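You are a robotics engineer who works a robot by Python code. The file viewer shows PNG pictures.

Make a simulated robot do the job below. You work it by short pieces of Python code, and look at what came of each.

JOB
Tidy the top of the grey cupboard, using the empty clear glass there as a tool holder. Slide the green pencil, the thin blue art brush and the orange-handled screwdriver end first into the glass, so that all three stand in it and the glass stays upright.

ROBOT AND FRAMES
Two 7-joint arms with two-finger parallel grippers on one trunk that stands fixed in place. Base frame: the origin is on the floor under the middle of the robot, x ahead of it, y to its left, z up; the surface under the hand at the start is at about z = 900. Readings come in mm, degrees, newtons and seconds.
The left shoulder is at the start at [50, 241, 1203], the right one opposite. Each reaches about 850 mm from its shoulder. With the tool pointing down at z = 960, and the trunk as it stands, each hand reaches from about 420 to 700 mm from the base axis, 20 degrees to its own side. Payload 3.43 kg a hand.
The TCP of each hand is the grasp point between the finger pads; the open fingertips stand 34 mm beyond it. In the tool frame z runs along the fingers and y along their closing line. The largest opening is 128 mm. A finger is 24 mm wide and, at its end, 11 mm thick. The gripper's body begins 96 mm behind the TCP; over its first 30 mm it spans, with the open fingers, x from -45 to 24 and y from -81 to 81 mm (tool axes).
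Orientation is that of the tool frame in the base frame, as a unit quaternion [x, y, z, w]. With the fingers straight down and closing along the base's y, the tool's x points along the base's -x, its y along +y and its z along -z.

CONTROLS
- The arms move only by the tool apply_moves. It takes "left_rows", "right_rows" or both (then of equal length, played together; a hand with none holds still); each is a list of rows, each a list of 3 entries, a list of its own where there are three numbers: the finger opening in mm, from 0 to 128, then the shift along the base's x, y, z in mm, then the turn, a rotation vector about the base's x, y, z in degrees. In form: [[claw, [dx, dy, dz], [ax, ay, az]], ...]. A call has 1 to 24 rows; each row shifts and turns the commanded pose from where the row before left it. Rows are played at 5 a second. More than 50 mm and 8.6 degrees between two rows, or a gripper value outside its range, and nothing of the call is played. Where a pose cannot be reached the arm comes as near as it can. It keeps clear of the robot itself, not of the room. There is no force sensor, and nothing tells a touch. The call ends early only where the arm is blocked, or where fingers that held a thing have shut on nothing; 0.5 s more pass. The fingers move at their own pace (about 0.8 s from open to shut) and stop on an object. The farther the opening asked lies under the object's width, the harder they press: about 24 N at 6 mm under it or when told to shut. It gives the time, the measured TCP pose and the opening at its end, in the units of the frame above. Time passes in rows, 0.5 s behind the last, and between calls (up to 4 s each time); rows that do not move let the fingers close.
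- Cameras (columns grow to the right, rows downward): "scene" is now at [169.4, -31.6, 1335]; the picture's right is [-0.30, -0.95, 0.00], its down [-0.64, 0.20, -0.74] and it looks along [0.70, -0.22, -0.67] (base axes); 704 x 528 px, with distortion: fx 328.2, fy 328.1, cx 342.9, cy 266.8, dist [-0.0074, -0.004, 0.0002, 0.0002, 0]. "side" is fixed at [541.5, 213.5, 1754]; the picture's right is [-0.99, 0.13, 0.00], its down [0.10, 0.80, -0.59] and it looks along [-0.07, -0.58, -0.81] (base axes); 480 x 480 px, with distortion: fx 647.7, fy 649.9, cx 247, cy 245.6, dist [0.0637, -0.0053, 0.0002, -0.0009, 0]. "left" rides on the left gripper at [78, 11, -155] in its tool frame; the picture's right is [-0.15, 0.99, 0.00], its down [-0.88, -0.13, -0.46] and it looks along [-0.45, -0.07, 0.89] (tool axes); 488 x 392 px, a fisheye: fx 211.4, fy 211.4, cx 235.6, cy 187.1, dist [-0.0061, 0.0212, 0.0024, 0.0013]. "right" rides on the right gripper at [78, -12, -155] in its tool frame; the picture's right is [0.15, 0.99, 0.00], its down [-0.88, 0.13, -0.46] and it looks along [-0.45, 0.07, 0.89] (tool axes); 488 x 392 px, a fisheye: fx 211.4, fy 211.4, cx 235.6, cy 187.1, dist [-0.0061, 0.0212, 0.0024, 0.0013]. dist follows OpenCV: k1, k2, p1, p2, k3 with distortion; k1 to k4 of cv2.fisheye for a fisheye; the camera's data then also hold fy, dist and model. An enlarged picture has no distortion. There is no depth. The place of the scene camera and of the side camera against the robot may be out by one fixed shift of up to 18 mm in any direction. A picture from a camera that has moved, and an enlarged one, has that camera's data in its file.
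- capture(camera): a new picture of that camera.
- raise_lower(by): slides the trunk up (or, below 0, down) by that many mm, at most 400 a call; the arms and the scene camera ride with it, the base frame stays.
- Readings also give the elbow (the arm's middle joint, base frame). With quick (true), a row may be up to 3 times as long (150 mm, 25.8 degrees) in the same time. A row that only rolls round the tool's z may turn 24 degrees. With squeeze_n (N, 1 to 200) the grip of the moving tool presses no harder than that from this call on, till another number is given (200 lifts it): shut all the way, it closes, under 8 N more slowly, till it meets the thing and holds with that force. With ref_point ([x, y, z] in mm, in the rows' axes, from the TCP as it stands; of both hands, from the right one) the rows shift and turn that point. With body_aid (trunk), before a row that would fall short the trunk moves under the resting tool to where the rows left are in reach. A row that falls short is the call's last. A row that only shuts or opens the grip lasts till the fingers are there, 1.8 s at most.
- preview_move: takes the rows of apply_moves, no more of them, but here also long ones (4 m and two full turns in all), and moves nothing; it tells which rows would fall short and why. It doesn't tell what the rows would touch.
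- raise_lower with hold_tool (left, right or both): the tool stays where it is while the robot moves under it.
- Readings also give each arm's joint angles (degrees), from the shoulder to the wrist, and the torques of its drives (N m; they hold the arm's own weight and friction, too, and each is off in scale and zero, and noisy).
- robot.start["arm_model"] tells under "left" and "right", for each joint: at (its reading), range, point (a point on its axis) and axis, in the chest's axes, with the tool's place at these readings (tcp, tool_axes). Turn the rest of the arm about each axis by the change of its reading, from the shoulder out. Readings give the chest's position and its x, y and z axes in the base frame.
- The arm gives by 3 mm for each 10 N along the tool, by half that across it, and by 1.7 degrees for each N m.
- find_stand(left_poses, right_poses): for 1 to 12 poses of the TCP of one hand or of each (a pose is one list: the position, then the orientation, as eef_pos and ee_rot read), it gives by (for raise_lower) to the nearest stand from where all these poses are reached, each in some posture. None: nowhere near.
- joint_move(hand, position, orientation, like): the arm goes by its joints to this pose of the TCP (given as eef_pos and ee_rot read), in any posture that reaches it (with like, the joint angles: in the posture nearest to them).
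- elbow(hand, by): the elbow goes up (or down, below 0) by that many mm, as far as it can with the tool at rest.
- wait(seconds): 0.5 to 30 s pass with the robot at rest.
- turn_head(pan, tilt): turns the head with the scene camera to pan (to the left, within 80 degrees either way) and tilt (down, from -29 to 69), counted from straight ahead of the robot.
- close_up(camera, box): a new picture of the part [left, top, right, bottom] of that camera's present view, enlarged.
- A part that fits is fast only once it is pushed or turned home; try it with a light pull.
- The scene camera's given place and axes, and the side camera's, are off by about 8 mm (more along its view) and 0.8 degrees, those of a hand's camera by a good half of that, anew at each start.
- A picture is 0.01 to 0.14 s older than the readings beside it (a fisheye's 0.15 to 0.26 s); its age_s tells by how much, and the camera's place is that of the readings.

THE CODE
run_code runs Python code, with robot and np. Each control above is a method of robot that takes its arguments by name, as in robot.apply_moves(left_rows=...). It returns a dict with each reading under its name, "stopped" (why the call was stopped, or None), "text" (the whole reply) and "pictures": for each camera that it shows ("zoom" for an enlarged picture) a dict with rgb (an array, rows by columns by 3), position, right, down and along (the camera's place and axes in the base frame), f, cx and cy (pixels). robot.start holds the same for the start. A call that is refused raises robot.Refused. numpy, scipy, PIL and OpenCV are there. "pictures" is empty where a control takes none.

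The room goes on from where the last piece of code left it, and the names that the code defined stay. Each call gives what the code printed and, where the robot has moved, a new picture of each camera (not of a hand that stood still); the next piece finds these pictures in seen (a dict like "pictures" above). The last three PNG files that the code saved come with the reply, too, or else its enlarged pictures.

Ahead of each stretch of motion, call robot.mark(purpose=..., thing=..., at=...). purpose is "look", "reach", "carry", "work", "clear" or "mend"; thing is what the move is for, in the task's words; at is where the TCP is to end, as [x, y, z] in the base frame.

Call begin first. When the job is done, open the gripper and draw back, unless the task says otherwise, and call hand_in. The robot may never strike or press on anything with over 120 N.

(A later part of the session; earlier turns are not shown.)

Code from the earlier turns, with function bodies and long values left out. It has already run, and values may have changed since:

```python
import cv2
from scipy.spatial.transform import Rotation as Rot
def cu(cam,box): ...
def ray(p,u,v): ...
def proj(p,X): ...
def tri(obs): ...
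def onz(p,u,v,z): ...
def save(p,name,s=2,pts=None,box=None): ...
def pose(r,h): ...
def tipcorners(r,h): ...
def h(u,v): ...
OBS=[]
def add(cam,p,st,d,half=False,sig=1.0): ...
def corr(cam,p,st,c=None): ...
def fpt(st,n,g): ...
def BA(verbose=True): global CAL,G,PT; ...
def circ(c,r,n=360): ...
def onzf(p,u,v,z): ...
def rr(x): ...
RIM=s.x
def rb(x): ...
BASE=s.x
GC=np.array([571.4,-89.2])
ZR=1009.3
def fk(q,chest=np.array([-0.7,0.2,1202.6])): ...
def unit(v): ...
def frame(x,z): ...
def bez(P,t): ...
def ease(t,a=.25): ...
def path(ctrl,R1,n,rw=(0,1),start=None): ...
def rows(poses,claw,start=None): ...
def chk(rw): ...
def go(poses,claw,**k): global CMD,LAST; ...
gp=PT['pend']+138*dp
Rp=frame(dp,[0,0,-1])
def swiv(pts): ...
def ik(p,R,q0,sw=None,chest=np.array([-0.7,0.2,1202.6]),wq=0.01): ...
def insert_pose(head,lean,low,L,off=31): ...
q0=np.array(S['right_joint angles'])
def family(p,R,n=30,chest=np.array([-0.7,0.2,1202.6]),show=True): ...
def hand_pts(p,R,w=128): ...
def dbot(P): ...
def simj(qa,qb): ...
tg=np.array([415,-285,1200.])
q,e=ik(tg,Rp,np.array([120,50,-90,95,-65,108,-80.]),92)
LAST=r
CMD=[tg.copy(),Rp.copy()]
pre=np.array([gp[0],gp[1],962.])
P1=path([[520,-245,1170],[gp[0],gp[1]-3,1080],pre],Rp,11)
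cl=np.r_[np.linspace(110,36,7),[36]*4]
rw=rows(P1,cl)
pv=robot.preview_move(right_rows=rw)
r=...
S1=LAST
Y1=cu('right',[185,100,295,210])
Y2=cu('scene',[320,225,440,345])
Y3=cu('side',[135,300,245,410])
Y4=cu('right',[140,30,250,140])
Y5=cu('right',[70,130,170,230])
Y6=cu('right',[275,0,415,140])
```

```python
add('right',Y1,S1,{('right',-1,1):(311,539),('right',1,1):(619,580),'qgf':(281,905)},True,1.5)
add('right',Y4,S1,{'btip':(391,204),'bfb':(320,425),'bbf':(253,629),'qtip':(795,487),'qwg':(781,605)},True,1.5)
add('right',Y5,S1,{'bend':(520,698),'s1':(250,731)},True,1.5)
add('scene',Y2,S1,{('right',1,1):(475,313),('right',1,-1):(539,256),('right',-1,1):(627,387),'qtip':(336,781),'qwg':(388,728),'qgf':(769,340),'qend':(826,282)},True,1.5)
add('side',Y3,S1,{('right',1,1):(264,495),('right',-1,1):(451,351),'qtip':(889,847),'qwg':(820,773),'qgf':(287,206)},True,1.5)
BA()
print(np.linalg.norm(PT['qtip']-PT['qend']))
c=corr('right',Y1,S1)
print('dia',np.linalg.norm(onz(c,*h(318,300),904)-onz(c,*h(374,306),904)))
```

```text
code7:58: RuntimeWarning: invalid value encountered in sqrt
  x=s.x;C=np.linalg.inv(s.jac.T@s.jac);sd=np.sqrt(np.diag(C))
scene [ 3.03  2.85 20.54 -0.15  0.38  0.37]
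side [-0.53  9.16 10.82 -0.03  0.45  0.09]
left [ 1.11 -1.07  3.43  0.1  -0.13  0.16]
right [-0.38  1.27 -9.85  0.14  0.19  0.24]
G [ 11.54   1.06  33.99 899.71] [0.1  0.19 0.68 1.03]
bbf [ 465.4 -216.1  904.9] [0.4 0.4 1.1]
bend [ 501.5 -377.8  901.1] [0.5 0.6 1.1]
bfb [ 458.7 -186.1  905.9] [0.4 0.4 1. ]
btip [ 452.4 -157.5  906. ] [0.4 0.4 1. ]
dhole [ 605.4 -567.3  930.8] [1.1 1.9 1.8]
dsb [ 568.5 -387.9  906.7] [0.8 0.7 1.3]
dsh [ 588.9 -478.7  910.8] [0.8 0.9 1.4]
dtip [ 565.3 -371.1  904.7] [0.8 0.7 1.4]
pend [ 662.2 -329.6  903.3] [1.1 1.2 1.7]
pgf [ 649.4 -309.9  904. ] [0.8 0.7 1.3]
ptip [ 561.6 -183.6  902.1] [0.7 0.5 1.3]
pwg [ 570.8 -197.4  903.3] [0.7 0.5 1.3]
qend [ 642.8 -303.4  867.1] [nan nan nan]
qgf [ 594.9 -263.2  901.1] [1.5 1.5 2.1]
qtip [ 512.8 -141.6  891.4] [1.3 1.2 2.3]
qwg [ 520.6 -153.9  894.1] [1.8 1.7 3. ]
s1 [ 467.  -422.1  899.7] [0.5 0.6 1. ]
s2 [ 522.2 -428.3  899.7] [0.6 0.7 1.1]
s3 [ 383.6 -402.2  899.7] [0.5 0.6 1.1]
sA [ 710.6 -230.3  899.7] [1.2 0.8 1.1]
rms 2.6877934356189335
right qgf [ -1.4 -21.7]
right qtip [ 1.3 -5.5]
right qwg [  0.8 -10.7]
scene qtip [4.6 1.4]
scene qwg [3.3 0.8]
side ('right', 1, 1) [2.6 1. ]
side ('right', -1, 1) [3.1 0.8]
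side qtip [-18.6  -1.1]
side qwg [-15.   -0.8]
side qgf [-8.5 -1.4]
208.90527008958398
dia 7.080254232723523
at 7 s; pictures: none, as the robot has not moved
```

```python
for o in OBS:
    if isinstance(o[3],str) and o[3][0]=='q': print(o[3],o[0],onz(corr(o[0],o[1],o[2]),o[4],o[5],903.5))
for n in ('qtip','qwg','qgf'):
    print(n,tri([(corr(o[0],o[1],o[2]),o[4],o[5]) for o in OBS if o[3]==n]))
```

```text
qgf right [ 601.9 -270.2  903.5]
qtip right [ 514.6 -144.3  903.5]
qwg right [ 523.6 -157.4  903.5]
qtip scene [ 505.1 -136.6  903.5]
qwg scene [ 514.2 -149.7  903.5]
qgf scene [ 591.9 -262.3  903.5]
qend scene [ 605.5 -282.   903.5]
qtip side [ 504.6 -134.8  903.5]
qwg side [ 513.9 -148.4  903.5]
qgf side [ 590.5 -260.5  903.5]
qtip (array([ 509.9, -140.4,  894.4]), [5.3, 2.6, 6.0])
qwg (array([ 519.2, -153.9,  895. ]), [5.6, 2.5, 5.8])
qgf (array([ 594.8, -264.1,  904. ]), [7.8, 2.7, 5.4])
at 7 s; pictures: none, as the robot has not moved
```

```python
OBS[:]=[o for o in OBS if not(isinstance(o[3],str) and o[3][0]=='q')]
BA()
def green_line(cam,box,z=903.5):
    Y=cu(cam,box);a=Y['rgb'].astype(int)
    m=((a[...,1]-a[...,0]>18)&(a[...,1]-a[...,2]>18)).astype(np.uint8)
    n,lab,st,_=cv2.connectedComponentsWithStats(m);k=1+np.argmax(st[1:,4]);v,u=np.nonzero(lab==k)
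    c=corr(cam,Y,None);d=c['along']+np.outer((u-c['cx'])/c['f'],c['right'])+np.outer((v-c['cy'])/c['f'],c['down'])
    P=c['position']+d*((z-c['position'][2])/d[:,2])[:,None];m0=P.mean(0);ax=np.linalg.svd(P-m0,full_matrices=False)[2][0];ax*=np.sign(ax[1]);s=(P-m0)@ax
    return (m0+ax*np.percentile(s,99.5)).round(1),(m0+ax*np.percentile(s,.5)).round(1),Y['age_s']
print(green_line('scene',[320,225,440,345]))
r=robot.wait(seconds=0.5);LAST=r;print(r['time_s'],r['right_eef_pos'])
print(green_line('scene',[320,225,440,345]));print(green_line('side',[145,300,265,420]));print(green_line('right',[180,70,310,200]))
```

```text
scene [ 2.91  2.99 20.8  -0.12  0.37  0.49]
side [-0.85  9.82 11.5  -0.01  0.5  -0.05]
left [ 1.01 -1.02  3.73  0.11 -0.1   0.19]
right [-0.65  1.37 -9.38  0.16  0.25  0.25]
G [ 11.53   0.96  33.97 899.49] [0.09 0.18 0.68 1.02]
bbf [ 465.5 -216.   904.7] [0.4 0.4 1.1]
bend [ 501.5 -377.5  900.9] [0.4 0.6 1.1]
bfb [ 458.7 -186.1  905.7] [0.4 0.4 1. ]
btip [ 452.4 -157.4  905.7] [0.4 0.4 1. ]
dhole [ 605.2 -566.9  930.3] [1.1 1.9 1.8]
dsb [ 568.2 -387.3  906.7] [0.7 0.7 1.3]
dsh [ 588.6 -478.1  910.6] [0.8 0.9 1.4]
dtip [ 564.9 -370.5  904.7] [0.8 0.7 1.4]
pend [ 661.4 -328.7  903.7] [1.  1.1 1.7]
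pgf [ 648.8 -309.4  904.2] [0.8 0.6 1.3]
ptip [ 561.1 -183.2  902.5] [0.6 0.5 1.2]
pwg [ 570.3 -197.   903.7] [0.7 0.5 1.3]
s1 [ 467.  -421.7  899.4] [0.5 0.6 1. ]
s2 [ 522.  -427.8  899.5] [0.6 0.7 1.1]
s3 [ 383.5 -401.7  899.5] [0.5 0.6 1.1]
sA [ 710.5 -230.2  899.5] [1.2 0.8 1.1]
rms 0.5014933165765552
(array([ 515.8, -151.6,  903.5]), array([ 591.5, -262.2,  903.5]), 0.05)
7.8 [585.5, -215.1, 962.4]
(array([ 512.1, -148.2,  903.5]), array([ 587.7, -259. ,  903.5]), 0.025)
(array([ 512. , -147.6,  903.5]), array([ 587.9, -257.9,  903.5]), 0.044)
(array([ 511. , -146.7,  903.5]), array([ 564.1, -224.3,  903.5]), 0.215)
at 8 s; pictures: scene, side, 034_zoom.png, 035_zoom.png, 036_zoom.png
```

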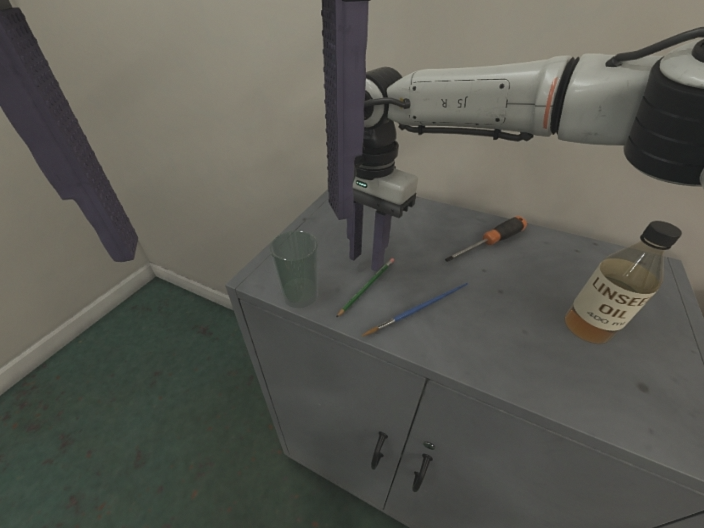

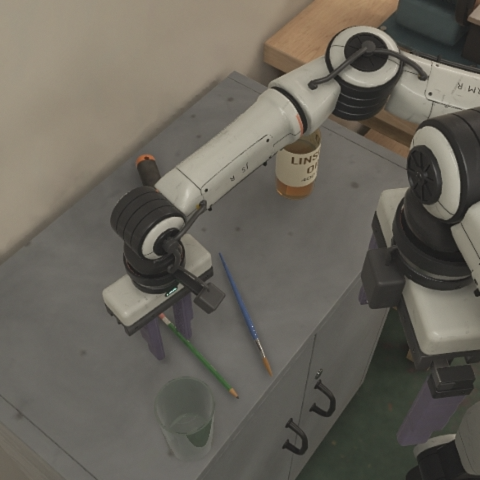

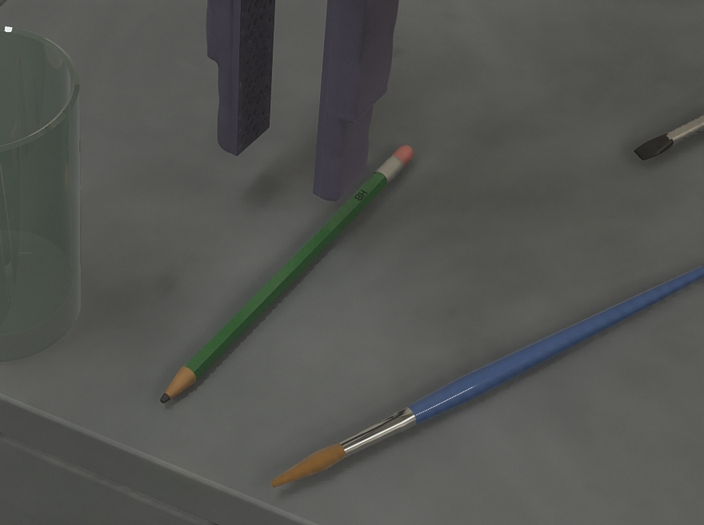

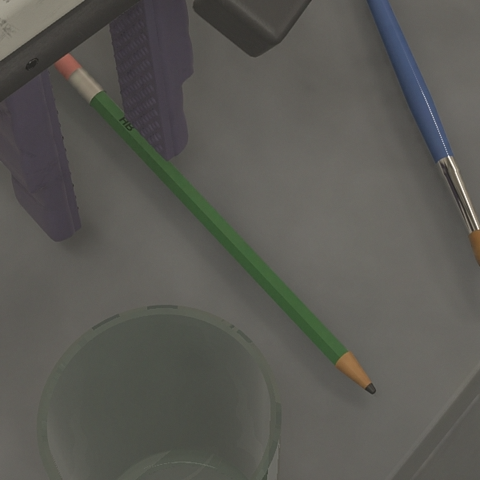

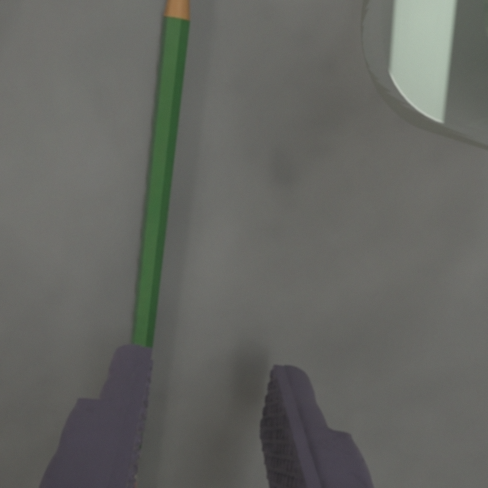

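```python
pend=np.array([601.4,-278.2,903.2]);dp=unit([-0.566,0.824,0]);gp=pend+138*dp
Rp=frame(dp,[0,0,-1]);tg=np.array([gp[0],gp[1],934.6])
robot.mark(purpose='reach',thing='green pencil',at=tg.round(1).tolist())
tc=tg-[1,.5,0]
r=go(path([[tc[0]+6,tc[1]-8,964],tc+[0,0,22],tc],Rp,7),26)
S2=LAST
print(green_line('side',[145,300,265,420]))
Y1=cu('right',[185,110,295,220]);Y2=cu('scene',[310,260,390,330])
```

```text
7 rows max 26.5 0.0
time_s: 9.4
left_eef_pos: [373.4, -29.8, 1222.5]
left_ee_rot: [-0.001, 1.0, -0.002, 0.0]
left_grip_width: 127.8
left_joint angles: [124.6, 5.8, -84.8, 80.2, -56.8, 103.0, -99.9]
left_joint torques: [13.87, 3.35, 6.15, -2.91, 0.02, -0.1, 0.08]
left_elbow: [306.7, 253.3, 1380.1]
right_eef_pos: [522.8, -165.8, 933.6]
right_ee_rot: [0.467, 0.884, 0.0, -0.001]
right_grip_width: 25.9
right_joint angles: [99.6, 30.1, -110.5, 84.1, -79.7, 75.5, -73.3]
right_joint torques: [20.04, -1.1, 6.49, -1.55, -0.07, -0.14, 0.0]
right_elbow: [324.5, -378.0, 1244.1]
right joints allow a turn about the tool's z of: [250.0, -100.0]
trunk travel left (down, up): [-374.0, 27.0]
chest position: [-0.7, 0.2, 1202.2]
chest axes: [[1.0, 0.0, 0.0], [0.0, 1.0, 0.0], [0.0, 0.0, 1.0]]
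head pan, tilt: [-17.7, 42.4]
stopped None err [ 0.5 -0.8 -1. ] [ 0.05  0.1  -0.18]
(array([ 512. , -147. ,  903.5]), array([ 521.6, -162.7,  903.5]), 0.035)
at 9 s; pictures: scene, right, side, 039_zoom.png, 040_zoom.png, 041_zoom.png
```

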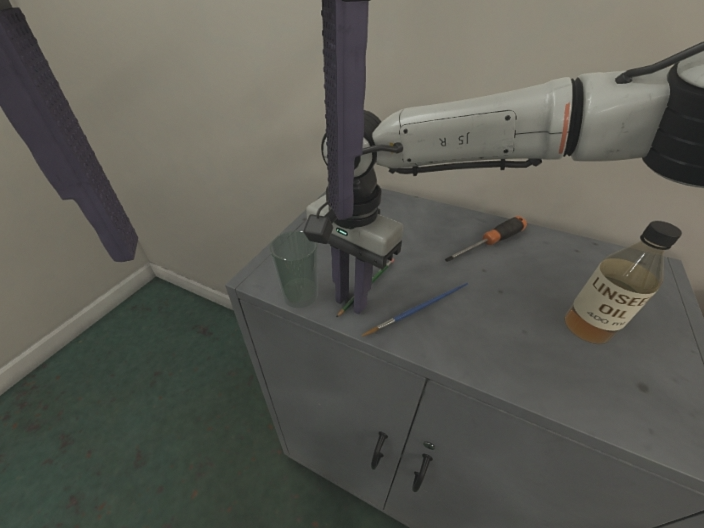

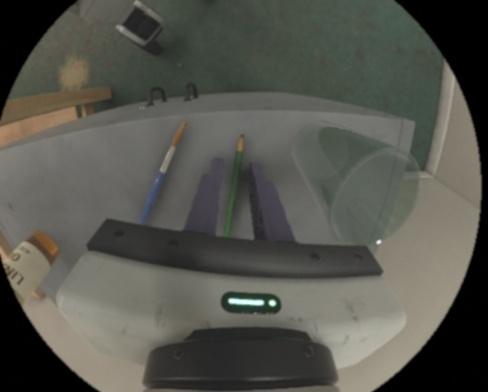

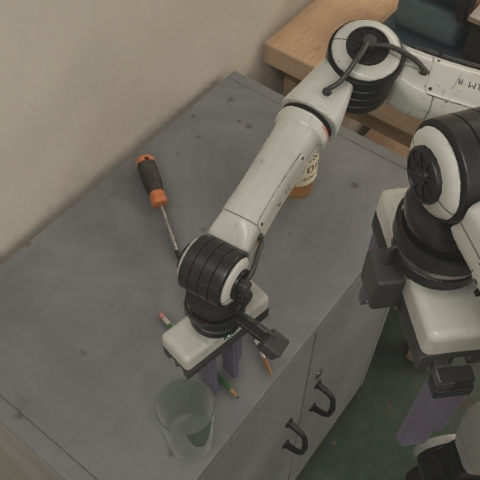

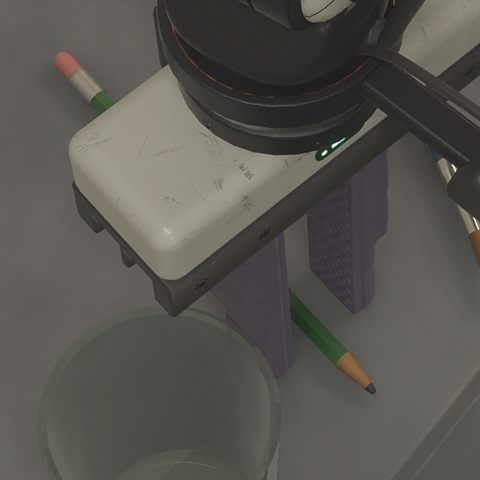

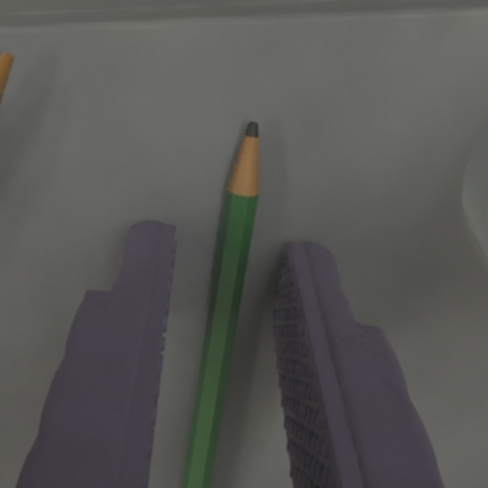

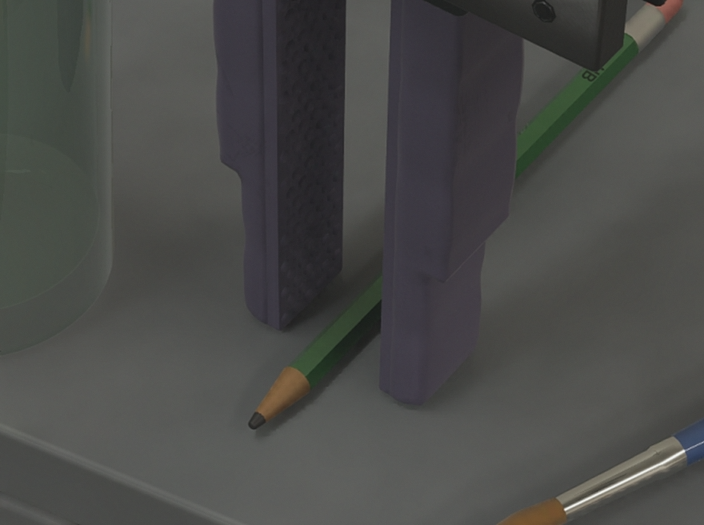

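```python
add('right',Y1,S2,{('right',-1,1):(176,226),('right',1,1):(289,242),'qtip':(253,122),'qwg':(242,195)},False,1.5)
add('scene',Y2,S2,{('right',1,1):(281,329),('right',-1,1):(380,391),'qtip':(253,424),'qwg':(296,379)},False,2)
Y3=cu('side',[145,300,265,420])
add('side',Y3,S2,{('right',1,1):(294,364),('right',-1,1):(355,314),'qtip':(374,392),'qwg':(343,358)},False,1.5)
BA()
def stick_pose(head,lean,low,L,off=30.5):
    return insert_pose(head,lean,np.array(low,float),L,off)
def uv(head):
    u=np.array([np.cos(np.radians(head)),np.sin(np.radians(head)),0]);return u,np.cross([0,0,1],u)
def gpt(head,a,b,z):
    u,v=uv(head);return np.array([*GC,z])+a*u+b*v
def dglass(P):
    P=np.atleast_2d(P);r=np.linalg.norm(P[:,:2]-GC,axis=1);zc=np.clip(P[:,2],900,ZR-1.3);rm=29.2+(zc-900)/109.3*5.4
    return (np.hypot(r-rm,P[:,2]-zc)-1.4).min()
def seg(p,R,a,b,n=60): return p+np.linspace(a,b,n)@R.T
def follow(poses,q,sw=None):
    for p,R in poses:
        q,e=ik(p,R,q,sw)
    return q,e
HD=65
pa,Ra=stick_pose(HD,18,gpt(HD,8,6,1030),138)
p0=CMD[0]
P2=path([p0+[-8,-12,130],pa+[-50,-60,10],pa],Ra,16,(.14,1))
rw=rows(P2,0);chk(rw);print(pa,robot.preview_move(right_rows=rw)['text'])
for p,R in P2:
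    sg=seg(p,R,[-138,0,30.5],[39,0,30.5]);print(p.round(0),sg[0].round(0),round(dglass(sg)),round(dglass(hand_pts(p,R,8))))
```

```text
scene [ 2.76  2.77 21.03 -0.15  0.4   0.42]
side [-0.44 10.29 11.78  0.03  0.47 -0.04]
left [ 1.16 -1.02  3.84  0.11 -0.14  0.16]
right [-0.61  1.17 -9.3   0.13  0.23  0.2 ]
G [ 11.51   0.92  33.95 899.74] [0.09 0.14 0.68 0.99]
bbf [ 465.5 -216.2  904.8] [0.4 0.4 1. ]
bend [ 501.6 -377.6  901. ] [0.4 0.6 1.1]
bfb [ 458.7 -186.2  905.8] [0.4 0.4 1. ]
btip [ 452.4 -157.6  905.8] [0.4 0.3 1. ]
dhole [ 605.2 -566.9  930.7] [1.1 1.9 1.8]
dsb [ 568.2 -387.4  906.9] [0.7 0.7 1.3]
dsh [ 588.6 -478.2  911. ] [0.8 0.9 1.4]
dtip [ 564.9 -370.7  905. ] [0.7 0.7 1.3]
pend [ 661.5 -328.9  903.7] [1.  1.1 1.7]
pgf [ 648.8 -309.5  904.4] [0.8 0.6 1.3]
ptip [ 561.1 -183.4  902.6] [0.6 0.5 1.2]
pwg [ 570.3 -197.2  903.8] [0.6 0.5 1.2]
qtip [ 501.6 -133.3  903.2] [0.4 0.3 1.2]
qwg [ 511.  -146.9  903. ] [0.4 0.4 1.2]
s1 [ 467.1 -421.9  899.6] [0.4 0.6 1. ]
s2 [ 522.1 -427.9  899.8] [0.6 0.6 1. ]
s3 [ 383.7 -402.   899.8] [0.5 0.6 1. ]
sA [ 710.3 -230.3  899.8] [1.2 0.8 1.1]
rms 0.5657401898951757
16 rows max 30.0 8.2
[ 575.10639595  -67.05439875 1170.67081758] every row is in reach
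[ 522. -165.  939.] [ 600. -279.  908.] 53 34
[ 521. -166.  951.] [ 599. -280.  920.] 53 38
[ 521. -167.  971.] [ 598. -281.  939.] 53 40
[ 520. -166.  998.] [ 593. -281.  959.] 49 39
[ 520. -163. 1028.] [ 585. -278.  977.] 42 32
[ 521. -158. 1056.] [ 576. -271.  991.] 43 31
[ 524. -151. 1082.] [ 569. -260. 1004.] 56 48
[ 527. -143. 1105.] [ 563. -245. 1014.] 67 65
[ 532. -133. 1126.] [ 558. -226. 1023.] 72 84
[ 537. -122. 1143.] [ 556. -204. 1029.] 69 99
[ 545. -109. 1156.] [ 556. -179. 1034.] 58 114
[ 553.  -96. 1166.] [ 558. -151. 1036.] 38 126
[ 562.  -84. 1170.] [ 562. -123. 1035.] 25 133
[ 569.  -74. 1171.] [ 565.  -99. 1032.] 32 138
[ 574.  -69. 1171.] [ 568.  -84. 1031.] 35 140
[ 575.  -67. 1171.] [ 569.  -79. 1030.] 32 140
at 9 s; pictures: scene, side, 043_zoom.png
```

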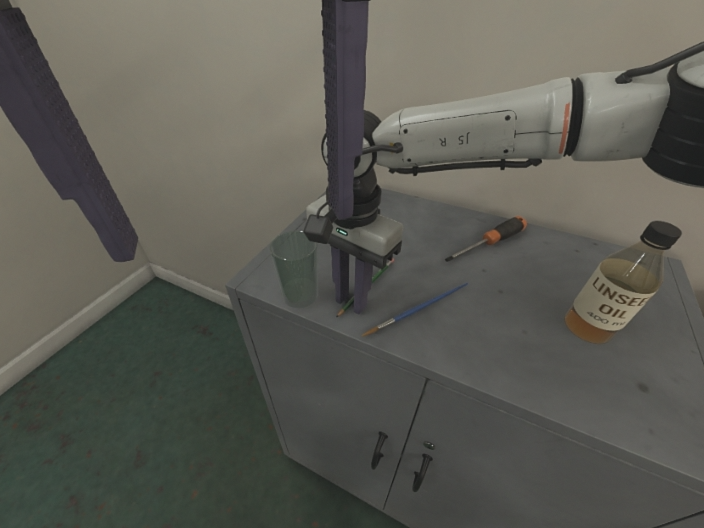

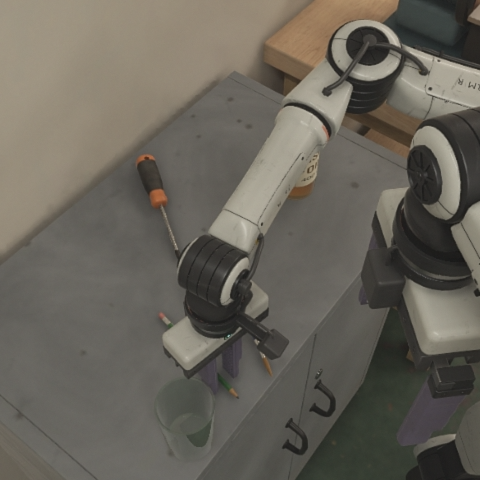

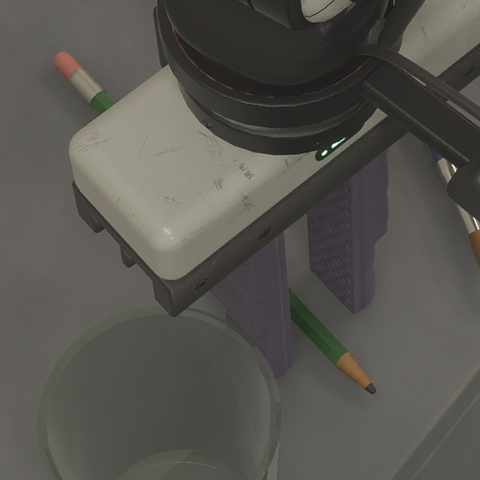

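```python
r=go([tuple(CMD)],0,squeeze_n=20)
S3=LAST
Y1=cu('right',[185,110,295,220]);Y2=cu('scene',[310,250,410,325]);Y3=cu('side',[145,300,265,420])
```

```text
1 rows max 0.0 0.0
time_s: 10.8
left_eef_pos: [373.4, -29.7, 1222.5]
left_ee_rot: [-0.001, 1.0, -0.002, 0.0]
left_grip_width: 127.8
left_joint angles: [124.6, 5.8, -84.8, 80.2, -56.8, 103.0, -99.9]
left_joint torques: [13.4, 3.02, 6.39, -2.4, -0.02, -0.08, 0.06]
left_elbow: [306.7, 253.3, 1380.1]
right_eef_pos: [522.8, -165.7, 933.4]
right_ee_rot: [0.467, 0.884, 0.0, -0.001]
right_grip_width: 6.7
right_joint angles: [99.6, 30.1, -110.4, 84.1, -79.7, 75.5, -73.2]
right_joint torques: [20.71, -0.71, 6.64, -1.78, 0.05, -0.06, -0.05]
right_elbow: [324.5, -378.0, 1244.1]
right joints allow a turn about the tool's z of: [250.0, -100.0]
trunk travel left (down, up): [-374.0, 27.0]
chest position: [-0.7, 0.2, 1202.2]
chest axes: [[1.0, 0.0, 0.0], [0.0, 1.0, 0.0], [0.0, 0.0, 1.0]]
head pan, tilt: [-17.7, 42.4]
stopped None err [ 0.5 -0.7 -1.2] [ 0.05  0.1  -0.18]
at 11 s; pictures: scene, right, side, 047_zoom.png, 048_zoom.png, 049_zoom.png
```

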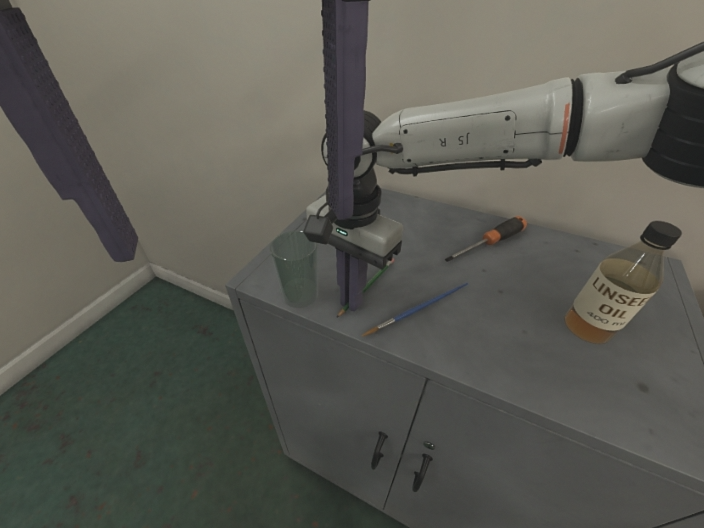

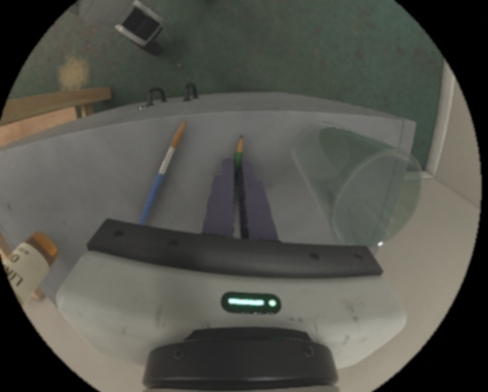

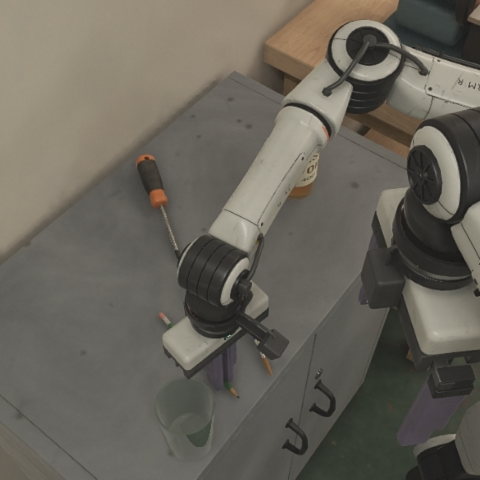

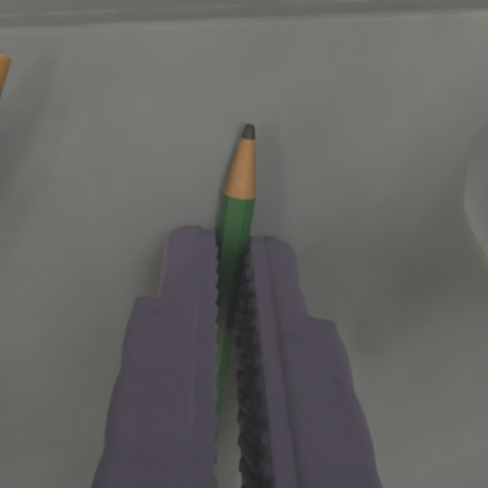

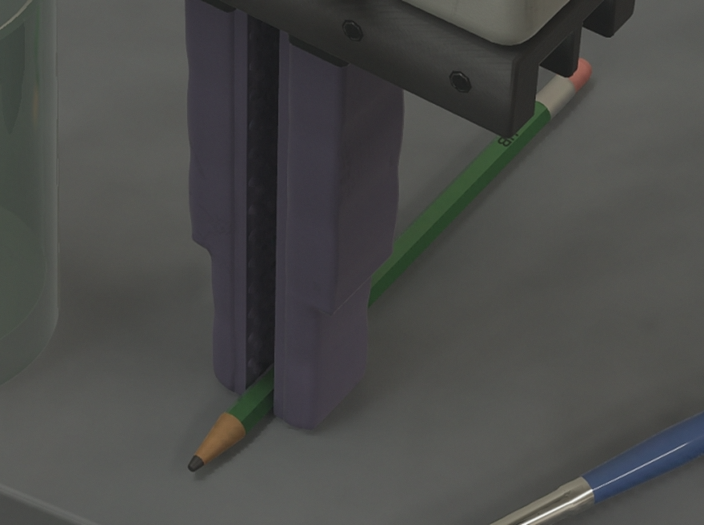

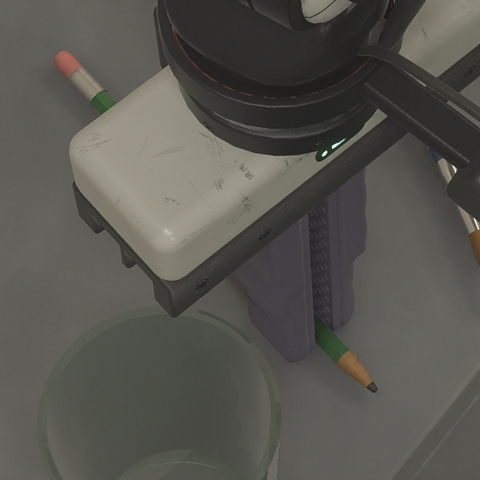

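```python
pf,Rf=stick_pose(HD,27,gpt(HD,-22,7,915),138)
robot.mark(purpose='carry',thing='green pencil',at=pf.round(1).tolist())
r=go(P2,0);S4=LAST
def show_held(st,a,b,extra=None,boxes=(('scene',[215,130,375,320]),('side',[100,290,290,480]),('right',[150,110,330,290]))):
    p,R=pose(st,'right');out=[]
    for (c,bx),n in zip(boxes,'abc'):
        Y=cu(c,bx);Yc=corr(c,Y,st);out.append(Yc)
        X=np.r_[circ(RIM[:3],RIM[3],40),circ([*BASE[:2],900],BASE[2],30)]
        if a is not None: X=np.r_[X,seg(p,R,a,b,12)]
        if extra is not None: X=np.r_[X,extra]
        pp=proj(Yc,X);save(Y,n+'.png',2,pp[np.abs(pp).max(1)<2000])
    return out
V=show_held(S4,[-137.5,0,30.3],[39,0,30.3])
```

```text
16 rows max 30.0 8.2
time_s: 14.3
left_eef_pos: [373.4, -29.7, 1222.5]
left_ee_rot: [-0.001, 1.0, -0.002, 0.0]
left_grip_width: 127.8
left_joint angles: [124.5, 5.8, -84.8, 80.2, -56.8, 103.0, -99.9]
left_joint torques: [13.62, 3.33, 6.03, -2.45, -0.02, -0.09, 0.07]
left_elbow: [306.7, 253.3, 1380.1]
right_eef_pos: [575.4, -66.4, 1170.8]
right_ee_rot: [0.682, 0.434, 0.497, -0.314]
right_grip_width: 6.6
right_joint angles: [95.5, 51.6, -90.0, 97.5, -46.3, 28.5, -42.3]
right_joint torques: [18.8, -0.36, 7.95, -1.03, 0.32, -0.75, -0.02]
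right_elbow: [255.8, -471.4, 1221.7]
right joints allow a turn about the tool's z of: [280.0, -140.0]
trunk travel left (down, up): [-374.0, 27.0]
chest position: [-0.7, 0.2, 1202.2]
chest axes: [[1.0, 0.0, 0.0], [0.0, 1.0, 0.0], [0.0, 0.0, 1.0]]
head pan, tilt: [-17.7, 42.4]
stopped None err [0.3 0.7 0.1] [-0.03 -0.18 -0.19]
at 14 s; pictures: scene, right, side, a.png, b.png, c.png
```

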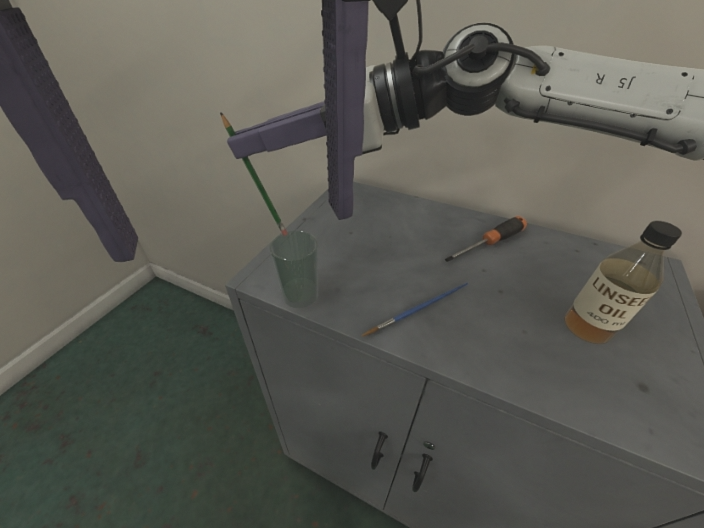

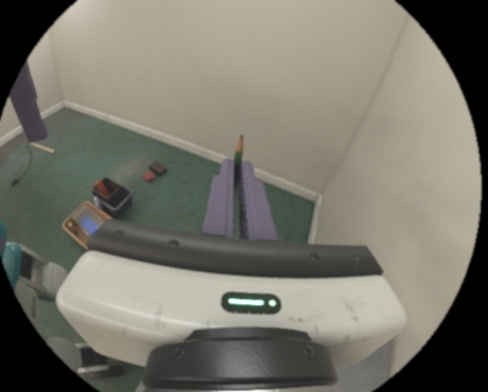

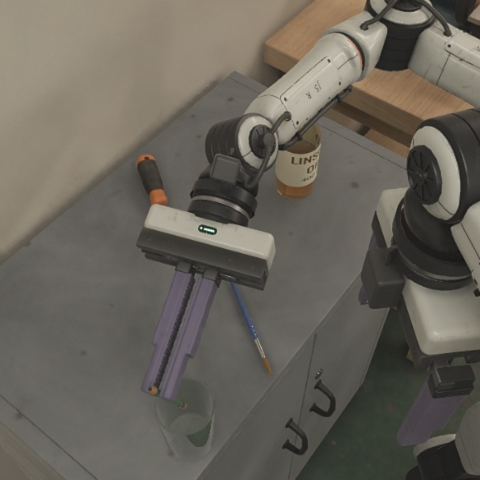

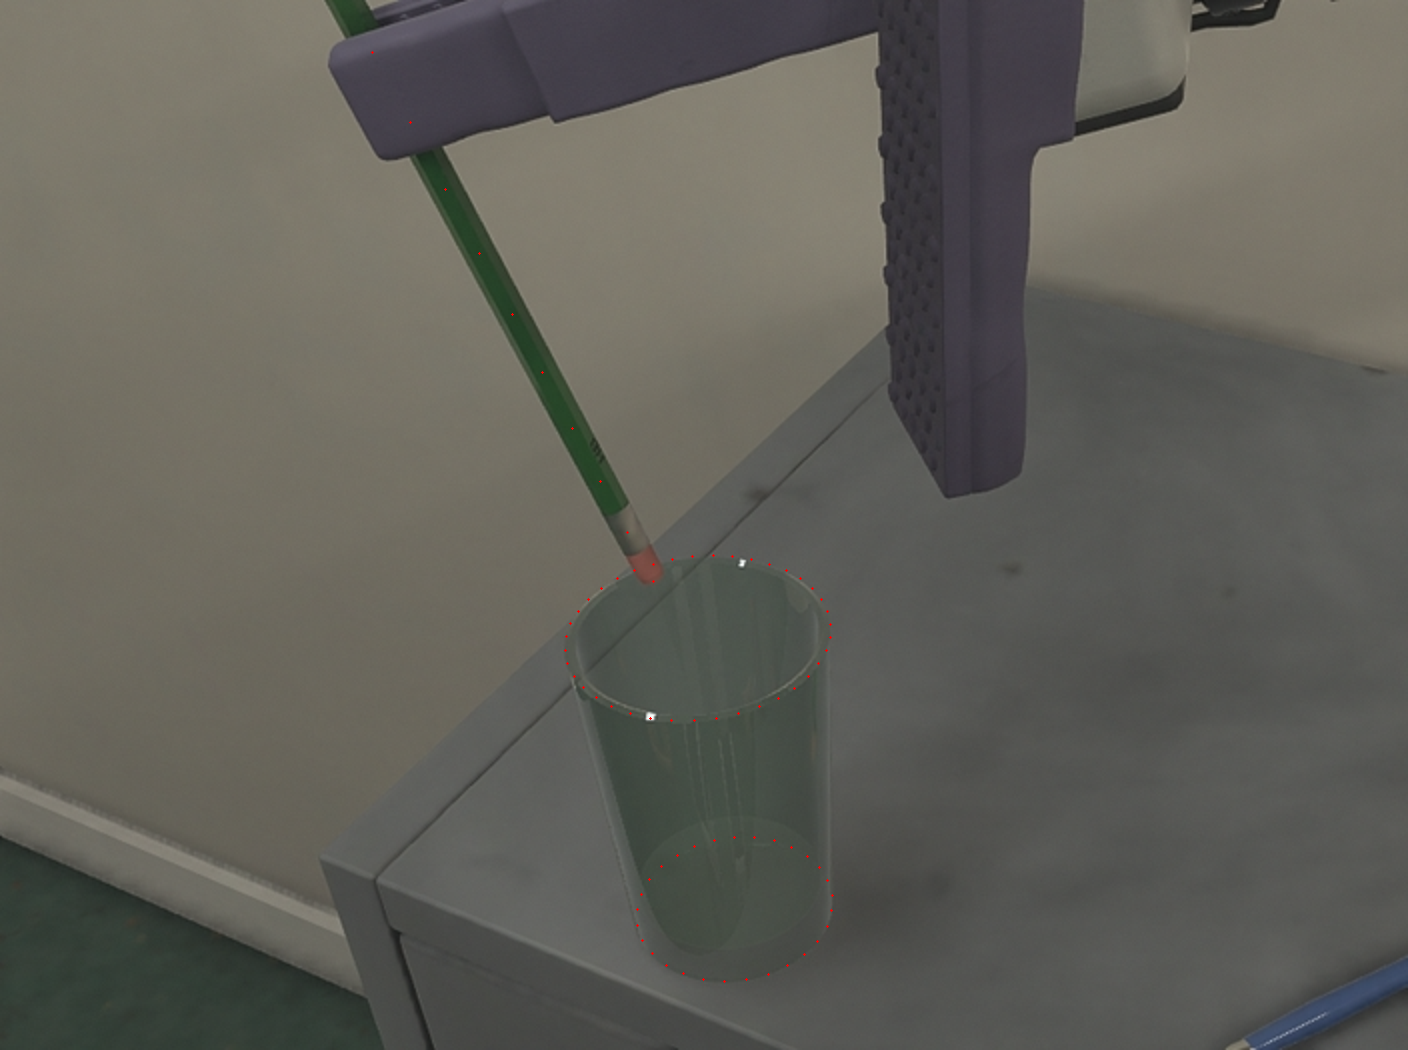

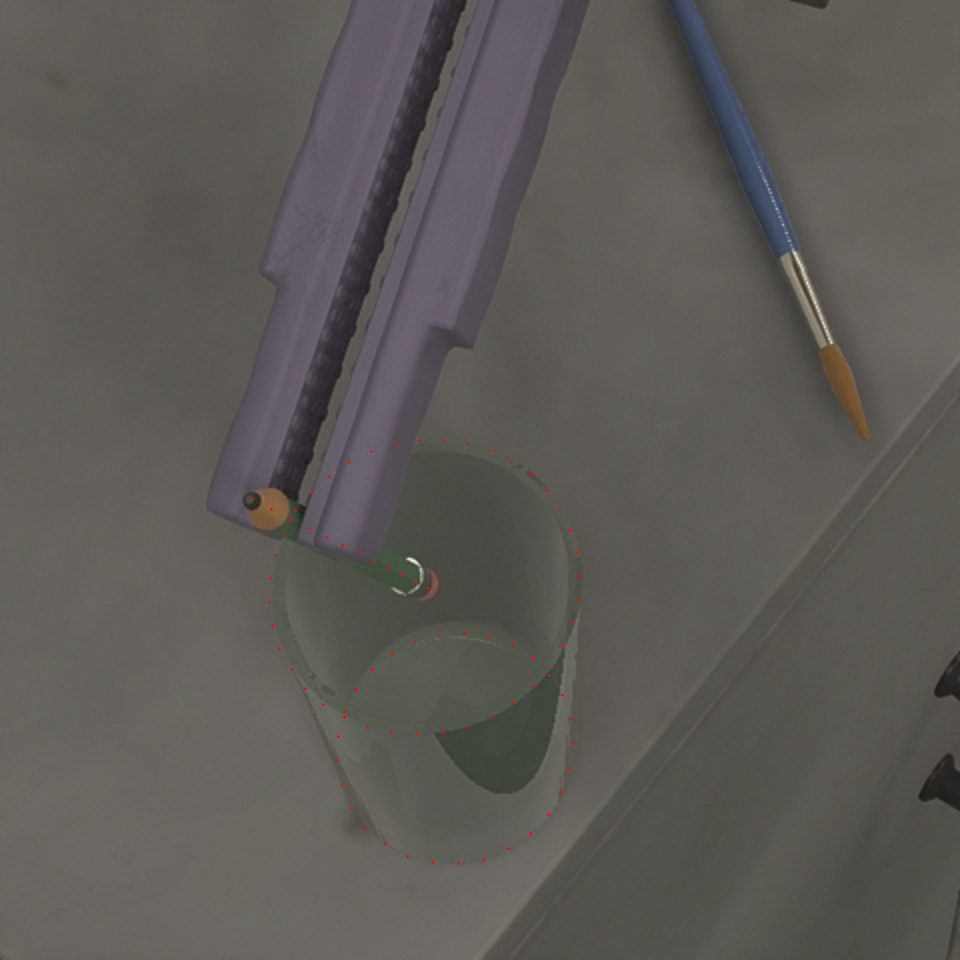

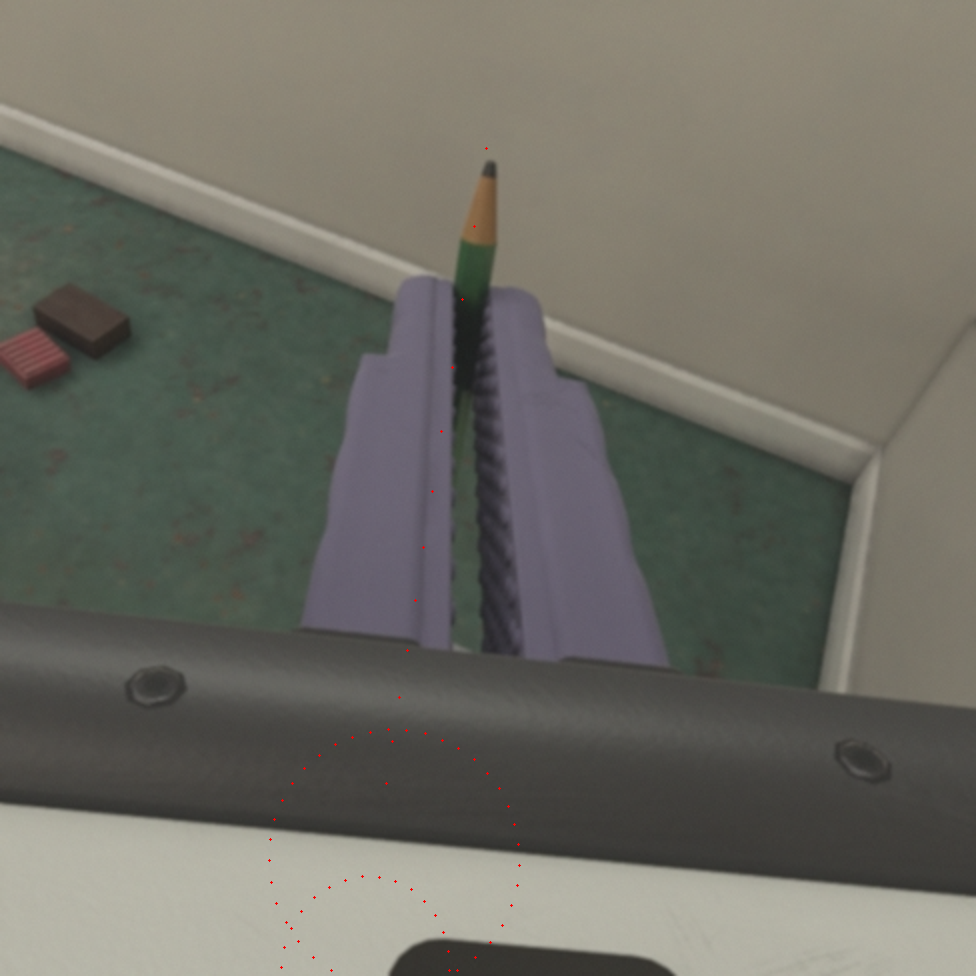

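```python
def slide(low0,low1,R1,tl,n,ctrl=(),rw=(0,1)):
    ps=path(list(ctrl)+[low1],R1,n,rw,start=[low0,CMD[1]])
    return [(p-R@tl,R) for p,R in ps]
tl=np.array([-138.3,0,30.3])
P3=slide(CMD[0]+CMD[1]@tl,gpt(HD,-21.5,7,916),Rf,tl,9)
for p,R in P3: print(round(dglass(seg(p,R,tl,[39,0,30.3],200)),1),round(dglass(hand_pts(p,R,8))),end=' | ')
pv=robot.preview_move(right_rows=rows(P3,0))['text'];print(pv)
if 'short' not in pv:
    r=go(P3,0);S5=LAST
    V=show_held(S5,tl,[39,0,30.3],boxes=(('scene',[225,190,385,315]),('side',[120,340,260,480]),('left',[180,175,270,265])))
```

```text
29.8 136 | 26.7 124 | 25.4 107 | 23.3 89 | 19.8 70 | 15.2 52 | 10.4 34 | 7.1 22 | 6.0 18 | every row is in reach
9 rows max 17.5 1.3
time_s: 16.5
left_eef_pos: [373.5, -29.8, 1222.5]
left_ee_rot: [-0.001, 1.0, -0.002, 0.0]
left_grip_width: 127.8
left_joint angles: [124.5, 5.8, -84.8, 80.2, -56.8, 102.9, -99.9]
left_joint torques: [13.51, 3.48, 6.01, -2.52, -0.02, -0.04, 0.08]
left_elbow: [306.7, 253.3, 1380.1]
right_eef_pos: [570.2, -72.1, 1053.0]
right_ee_rot: [0.72, 0.456, 0.442, -0.281]
right_grip_width: 6.6
right_joint angles: [89.8, 50.3, -97.5, 97.0, -51.4, 25.8, -45.0]
right_joint torques: [18.67, 0.21, 7.82, -0.56, 0.27, -0.7, -0.02]
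right_elbow: [263.4, -468.0, 1195.9]
right joints allow a turn about the tool's z of: [290.0, -140.0]
trunk travel left (down, up): [-374.0, 27.0]
chest position: [-0.6, 0.2, 1202.3]
chest axes: [[1.0, 0.0, -0.0001], [0.0, 1.0, 0.0], [0.0001, 0.0, 1.0]]
head pan, tilt: [-17.7, 42.4]
stopped None err [-0.9  1.2  0. ] [ 0.17  0.02 -0.25]
at 17 s; pictures: scene, right, side, a.png, b.png, c.png
```

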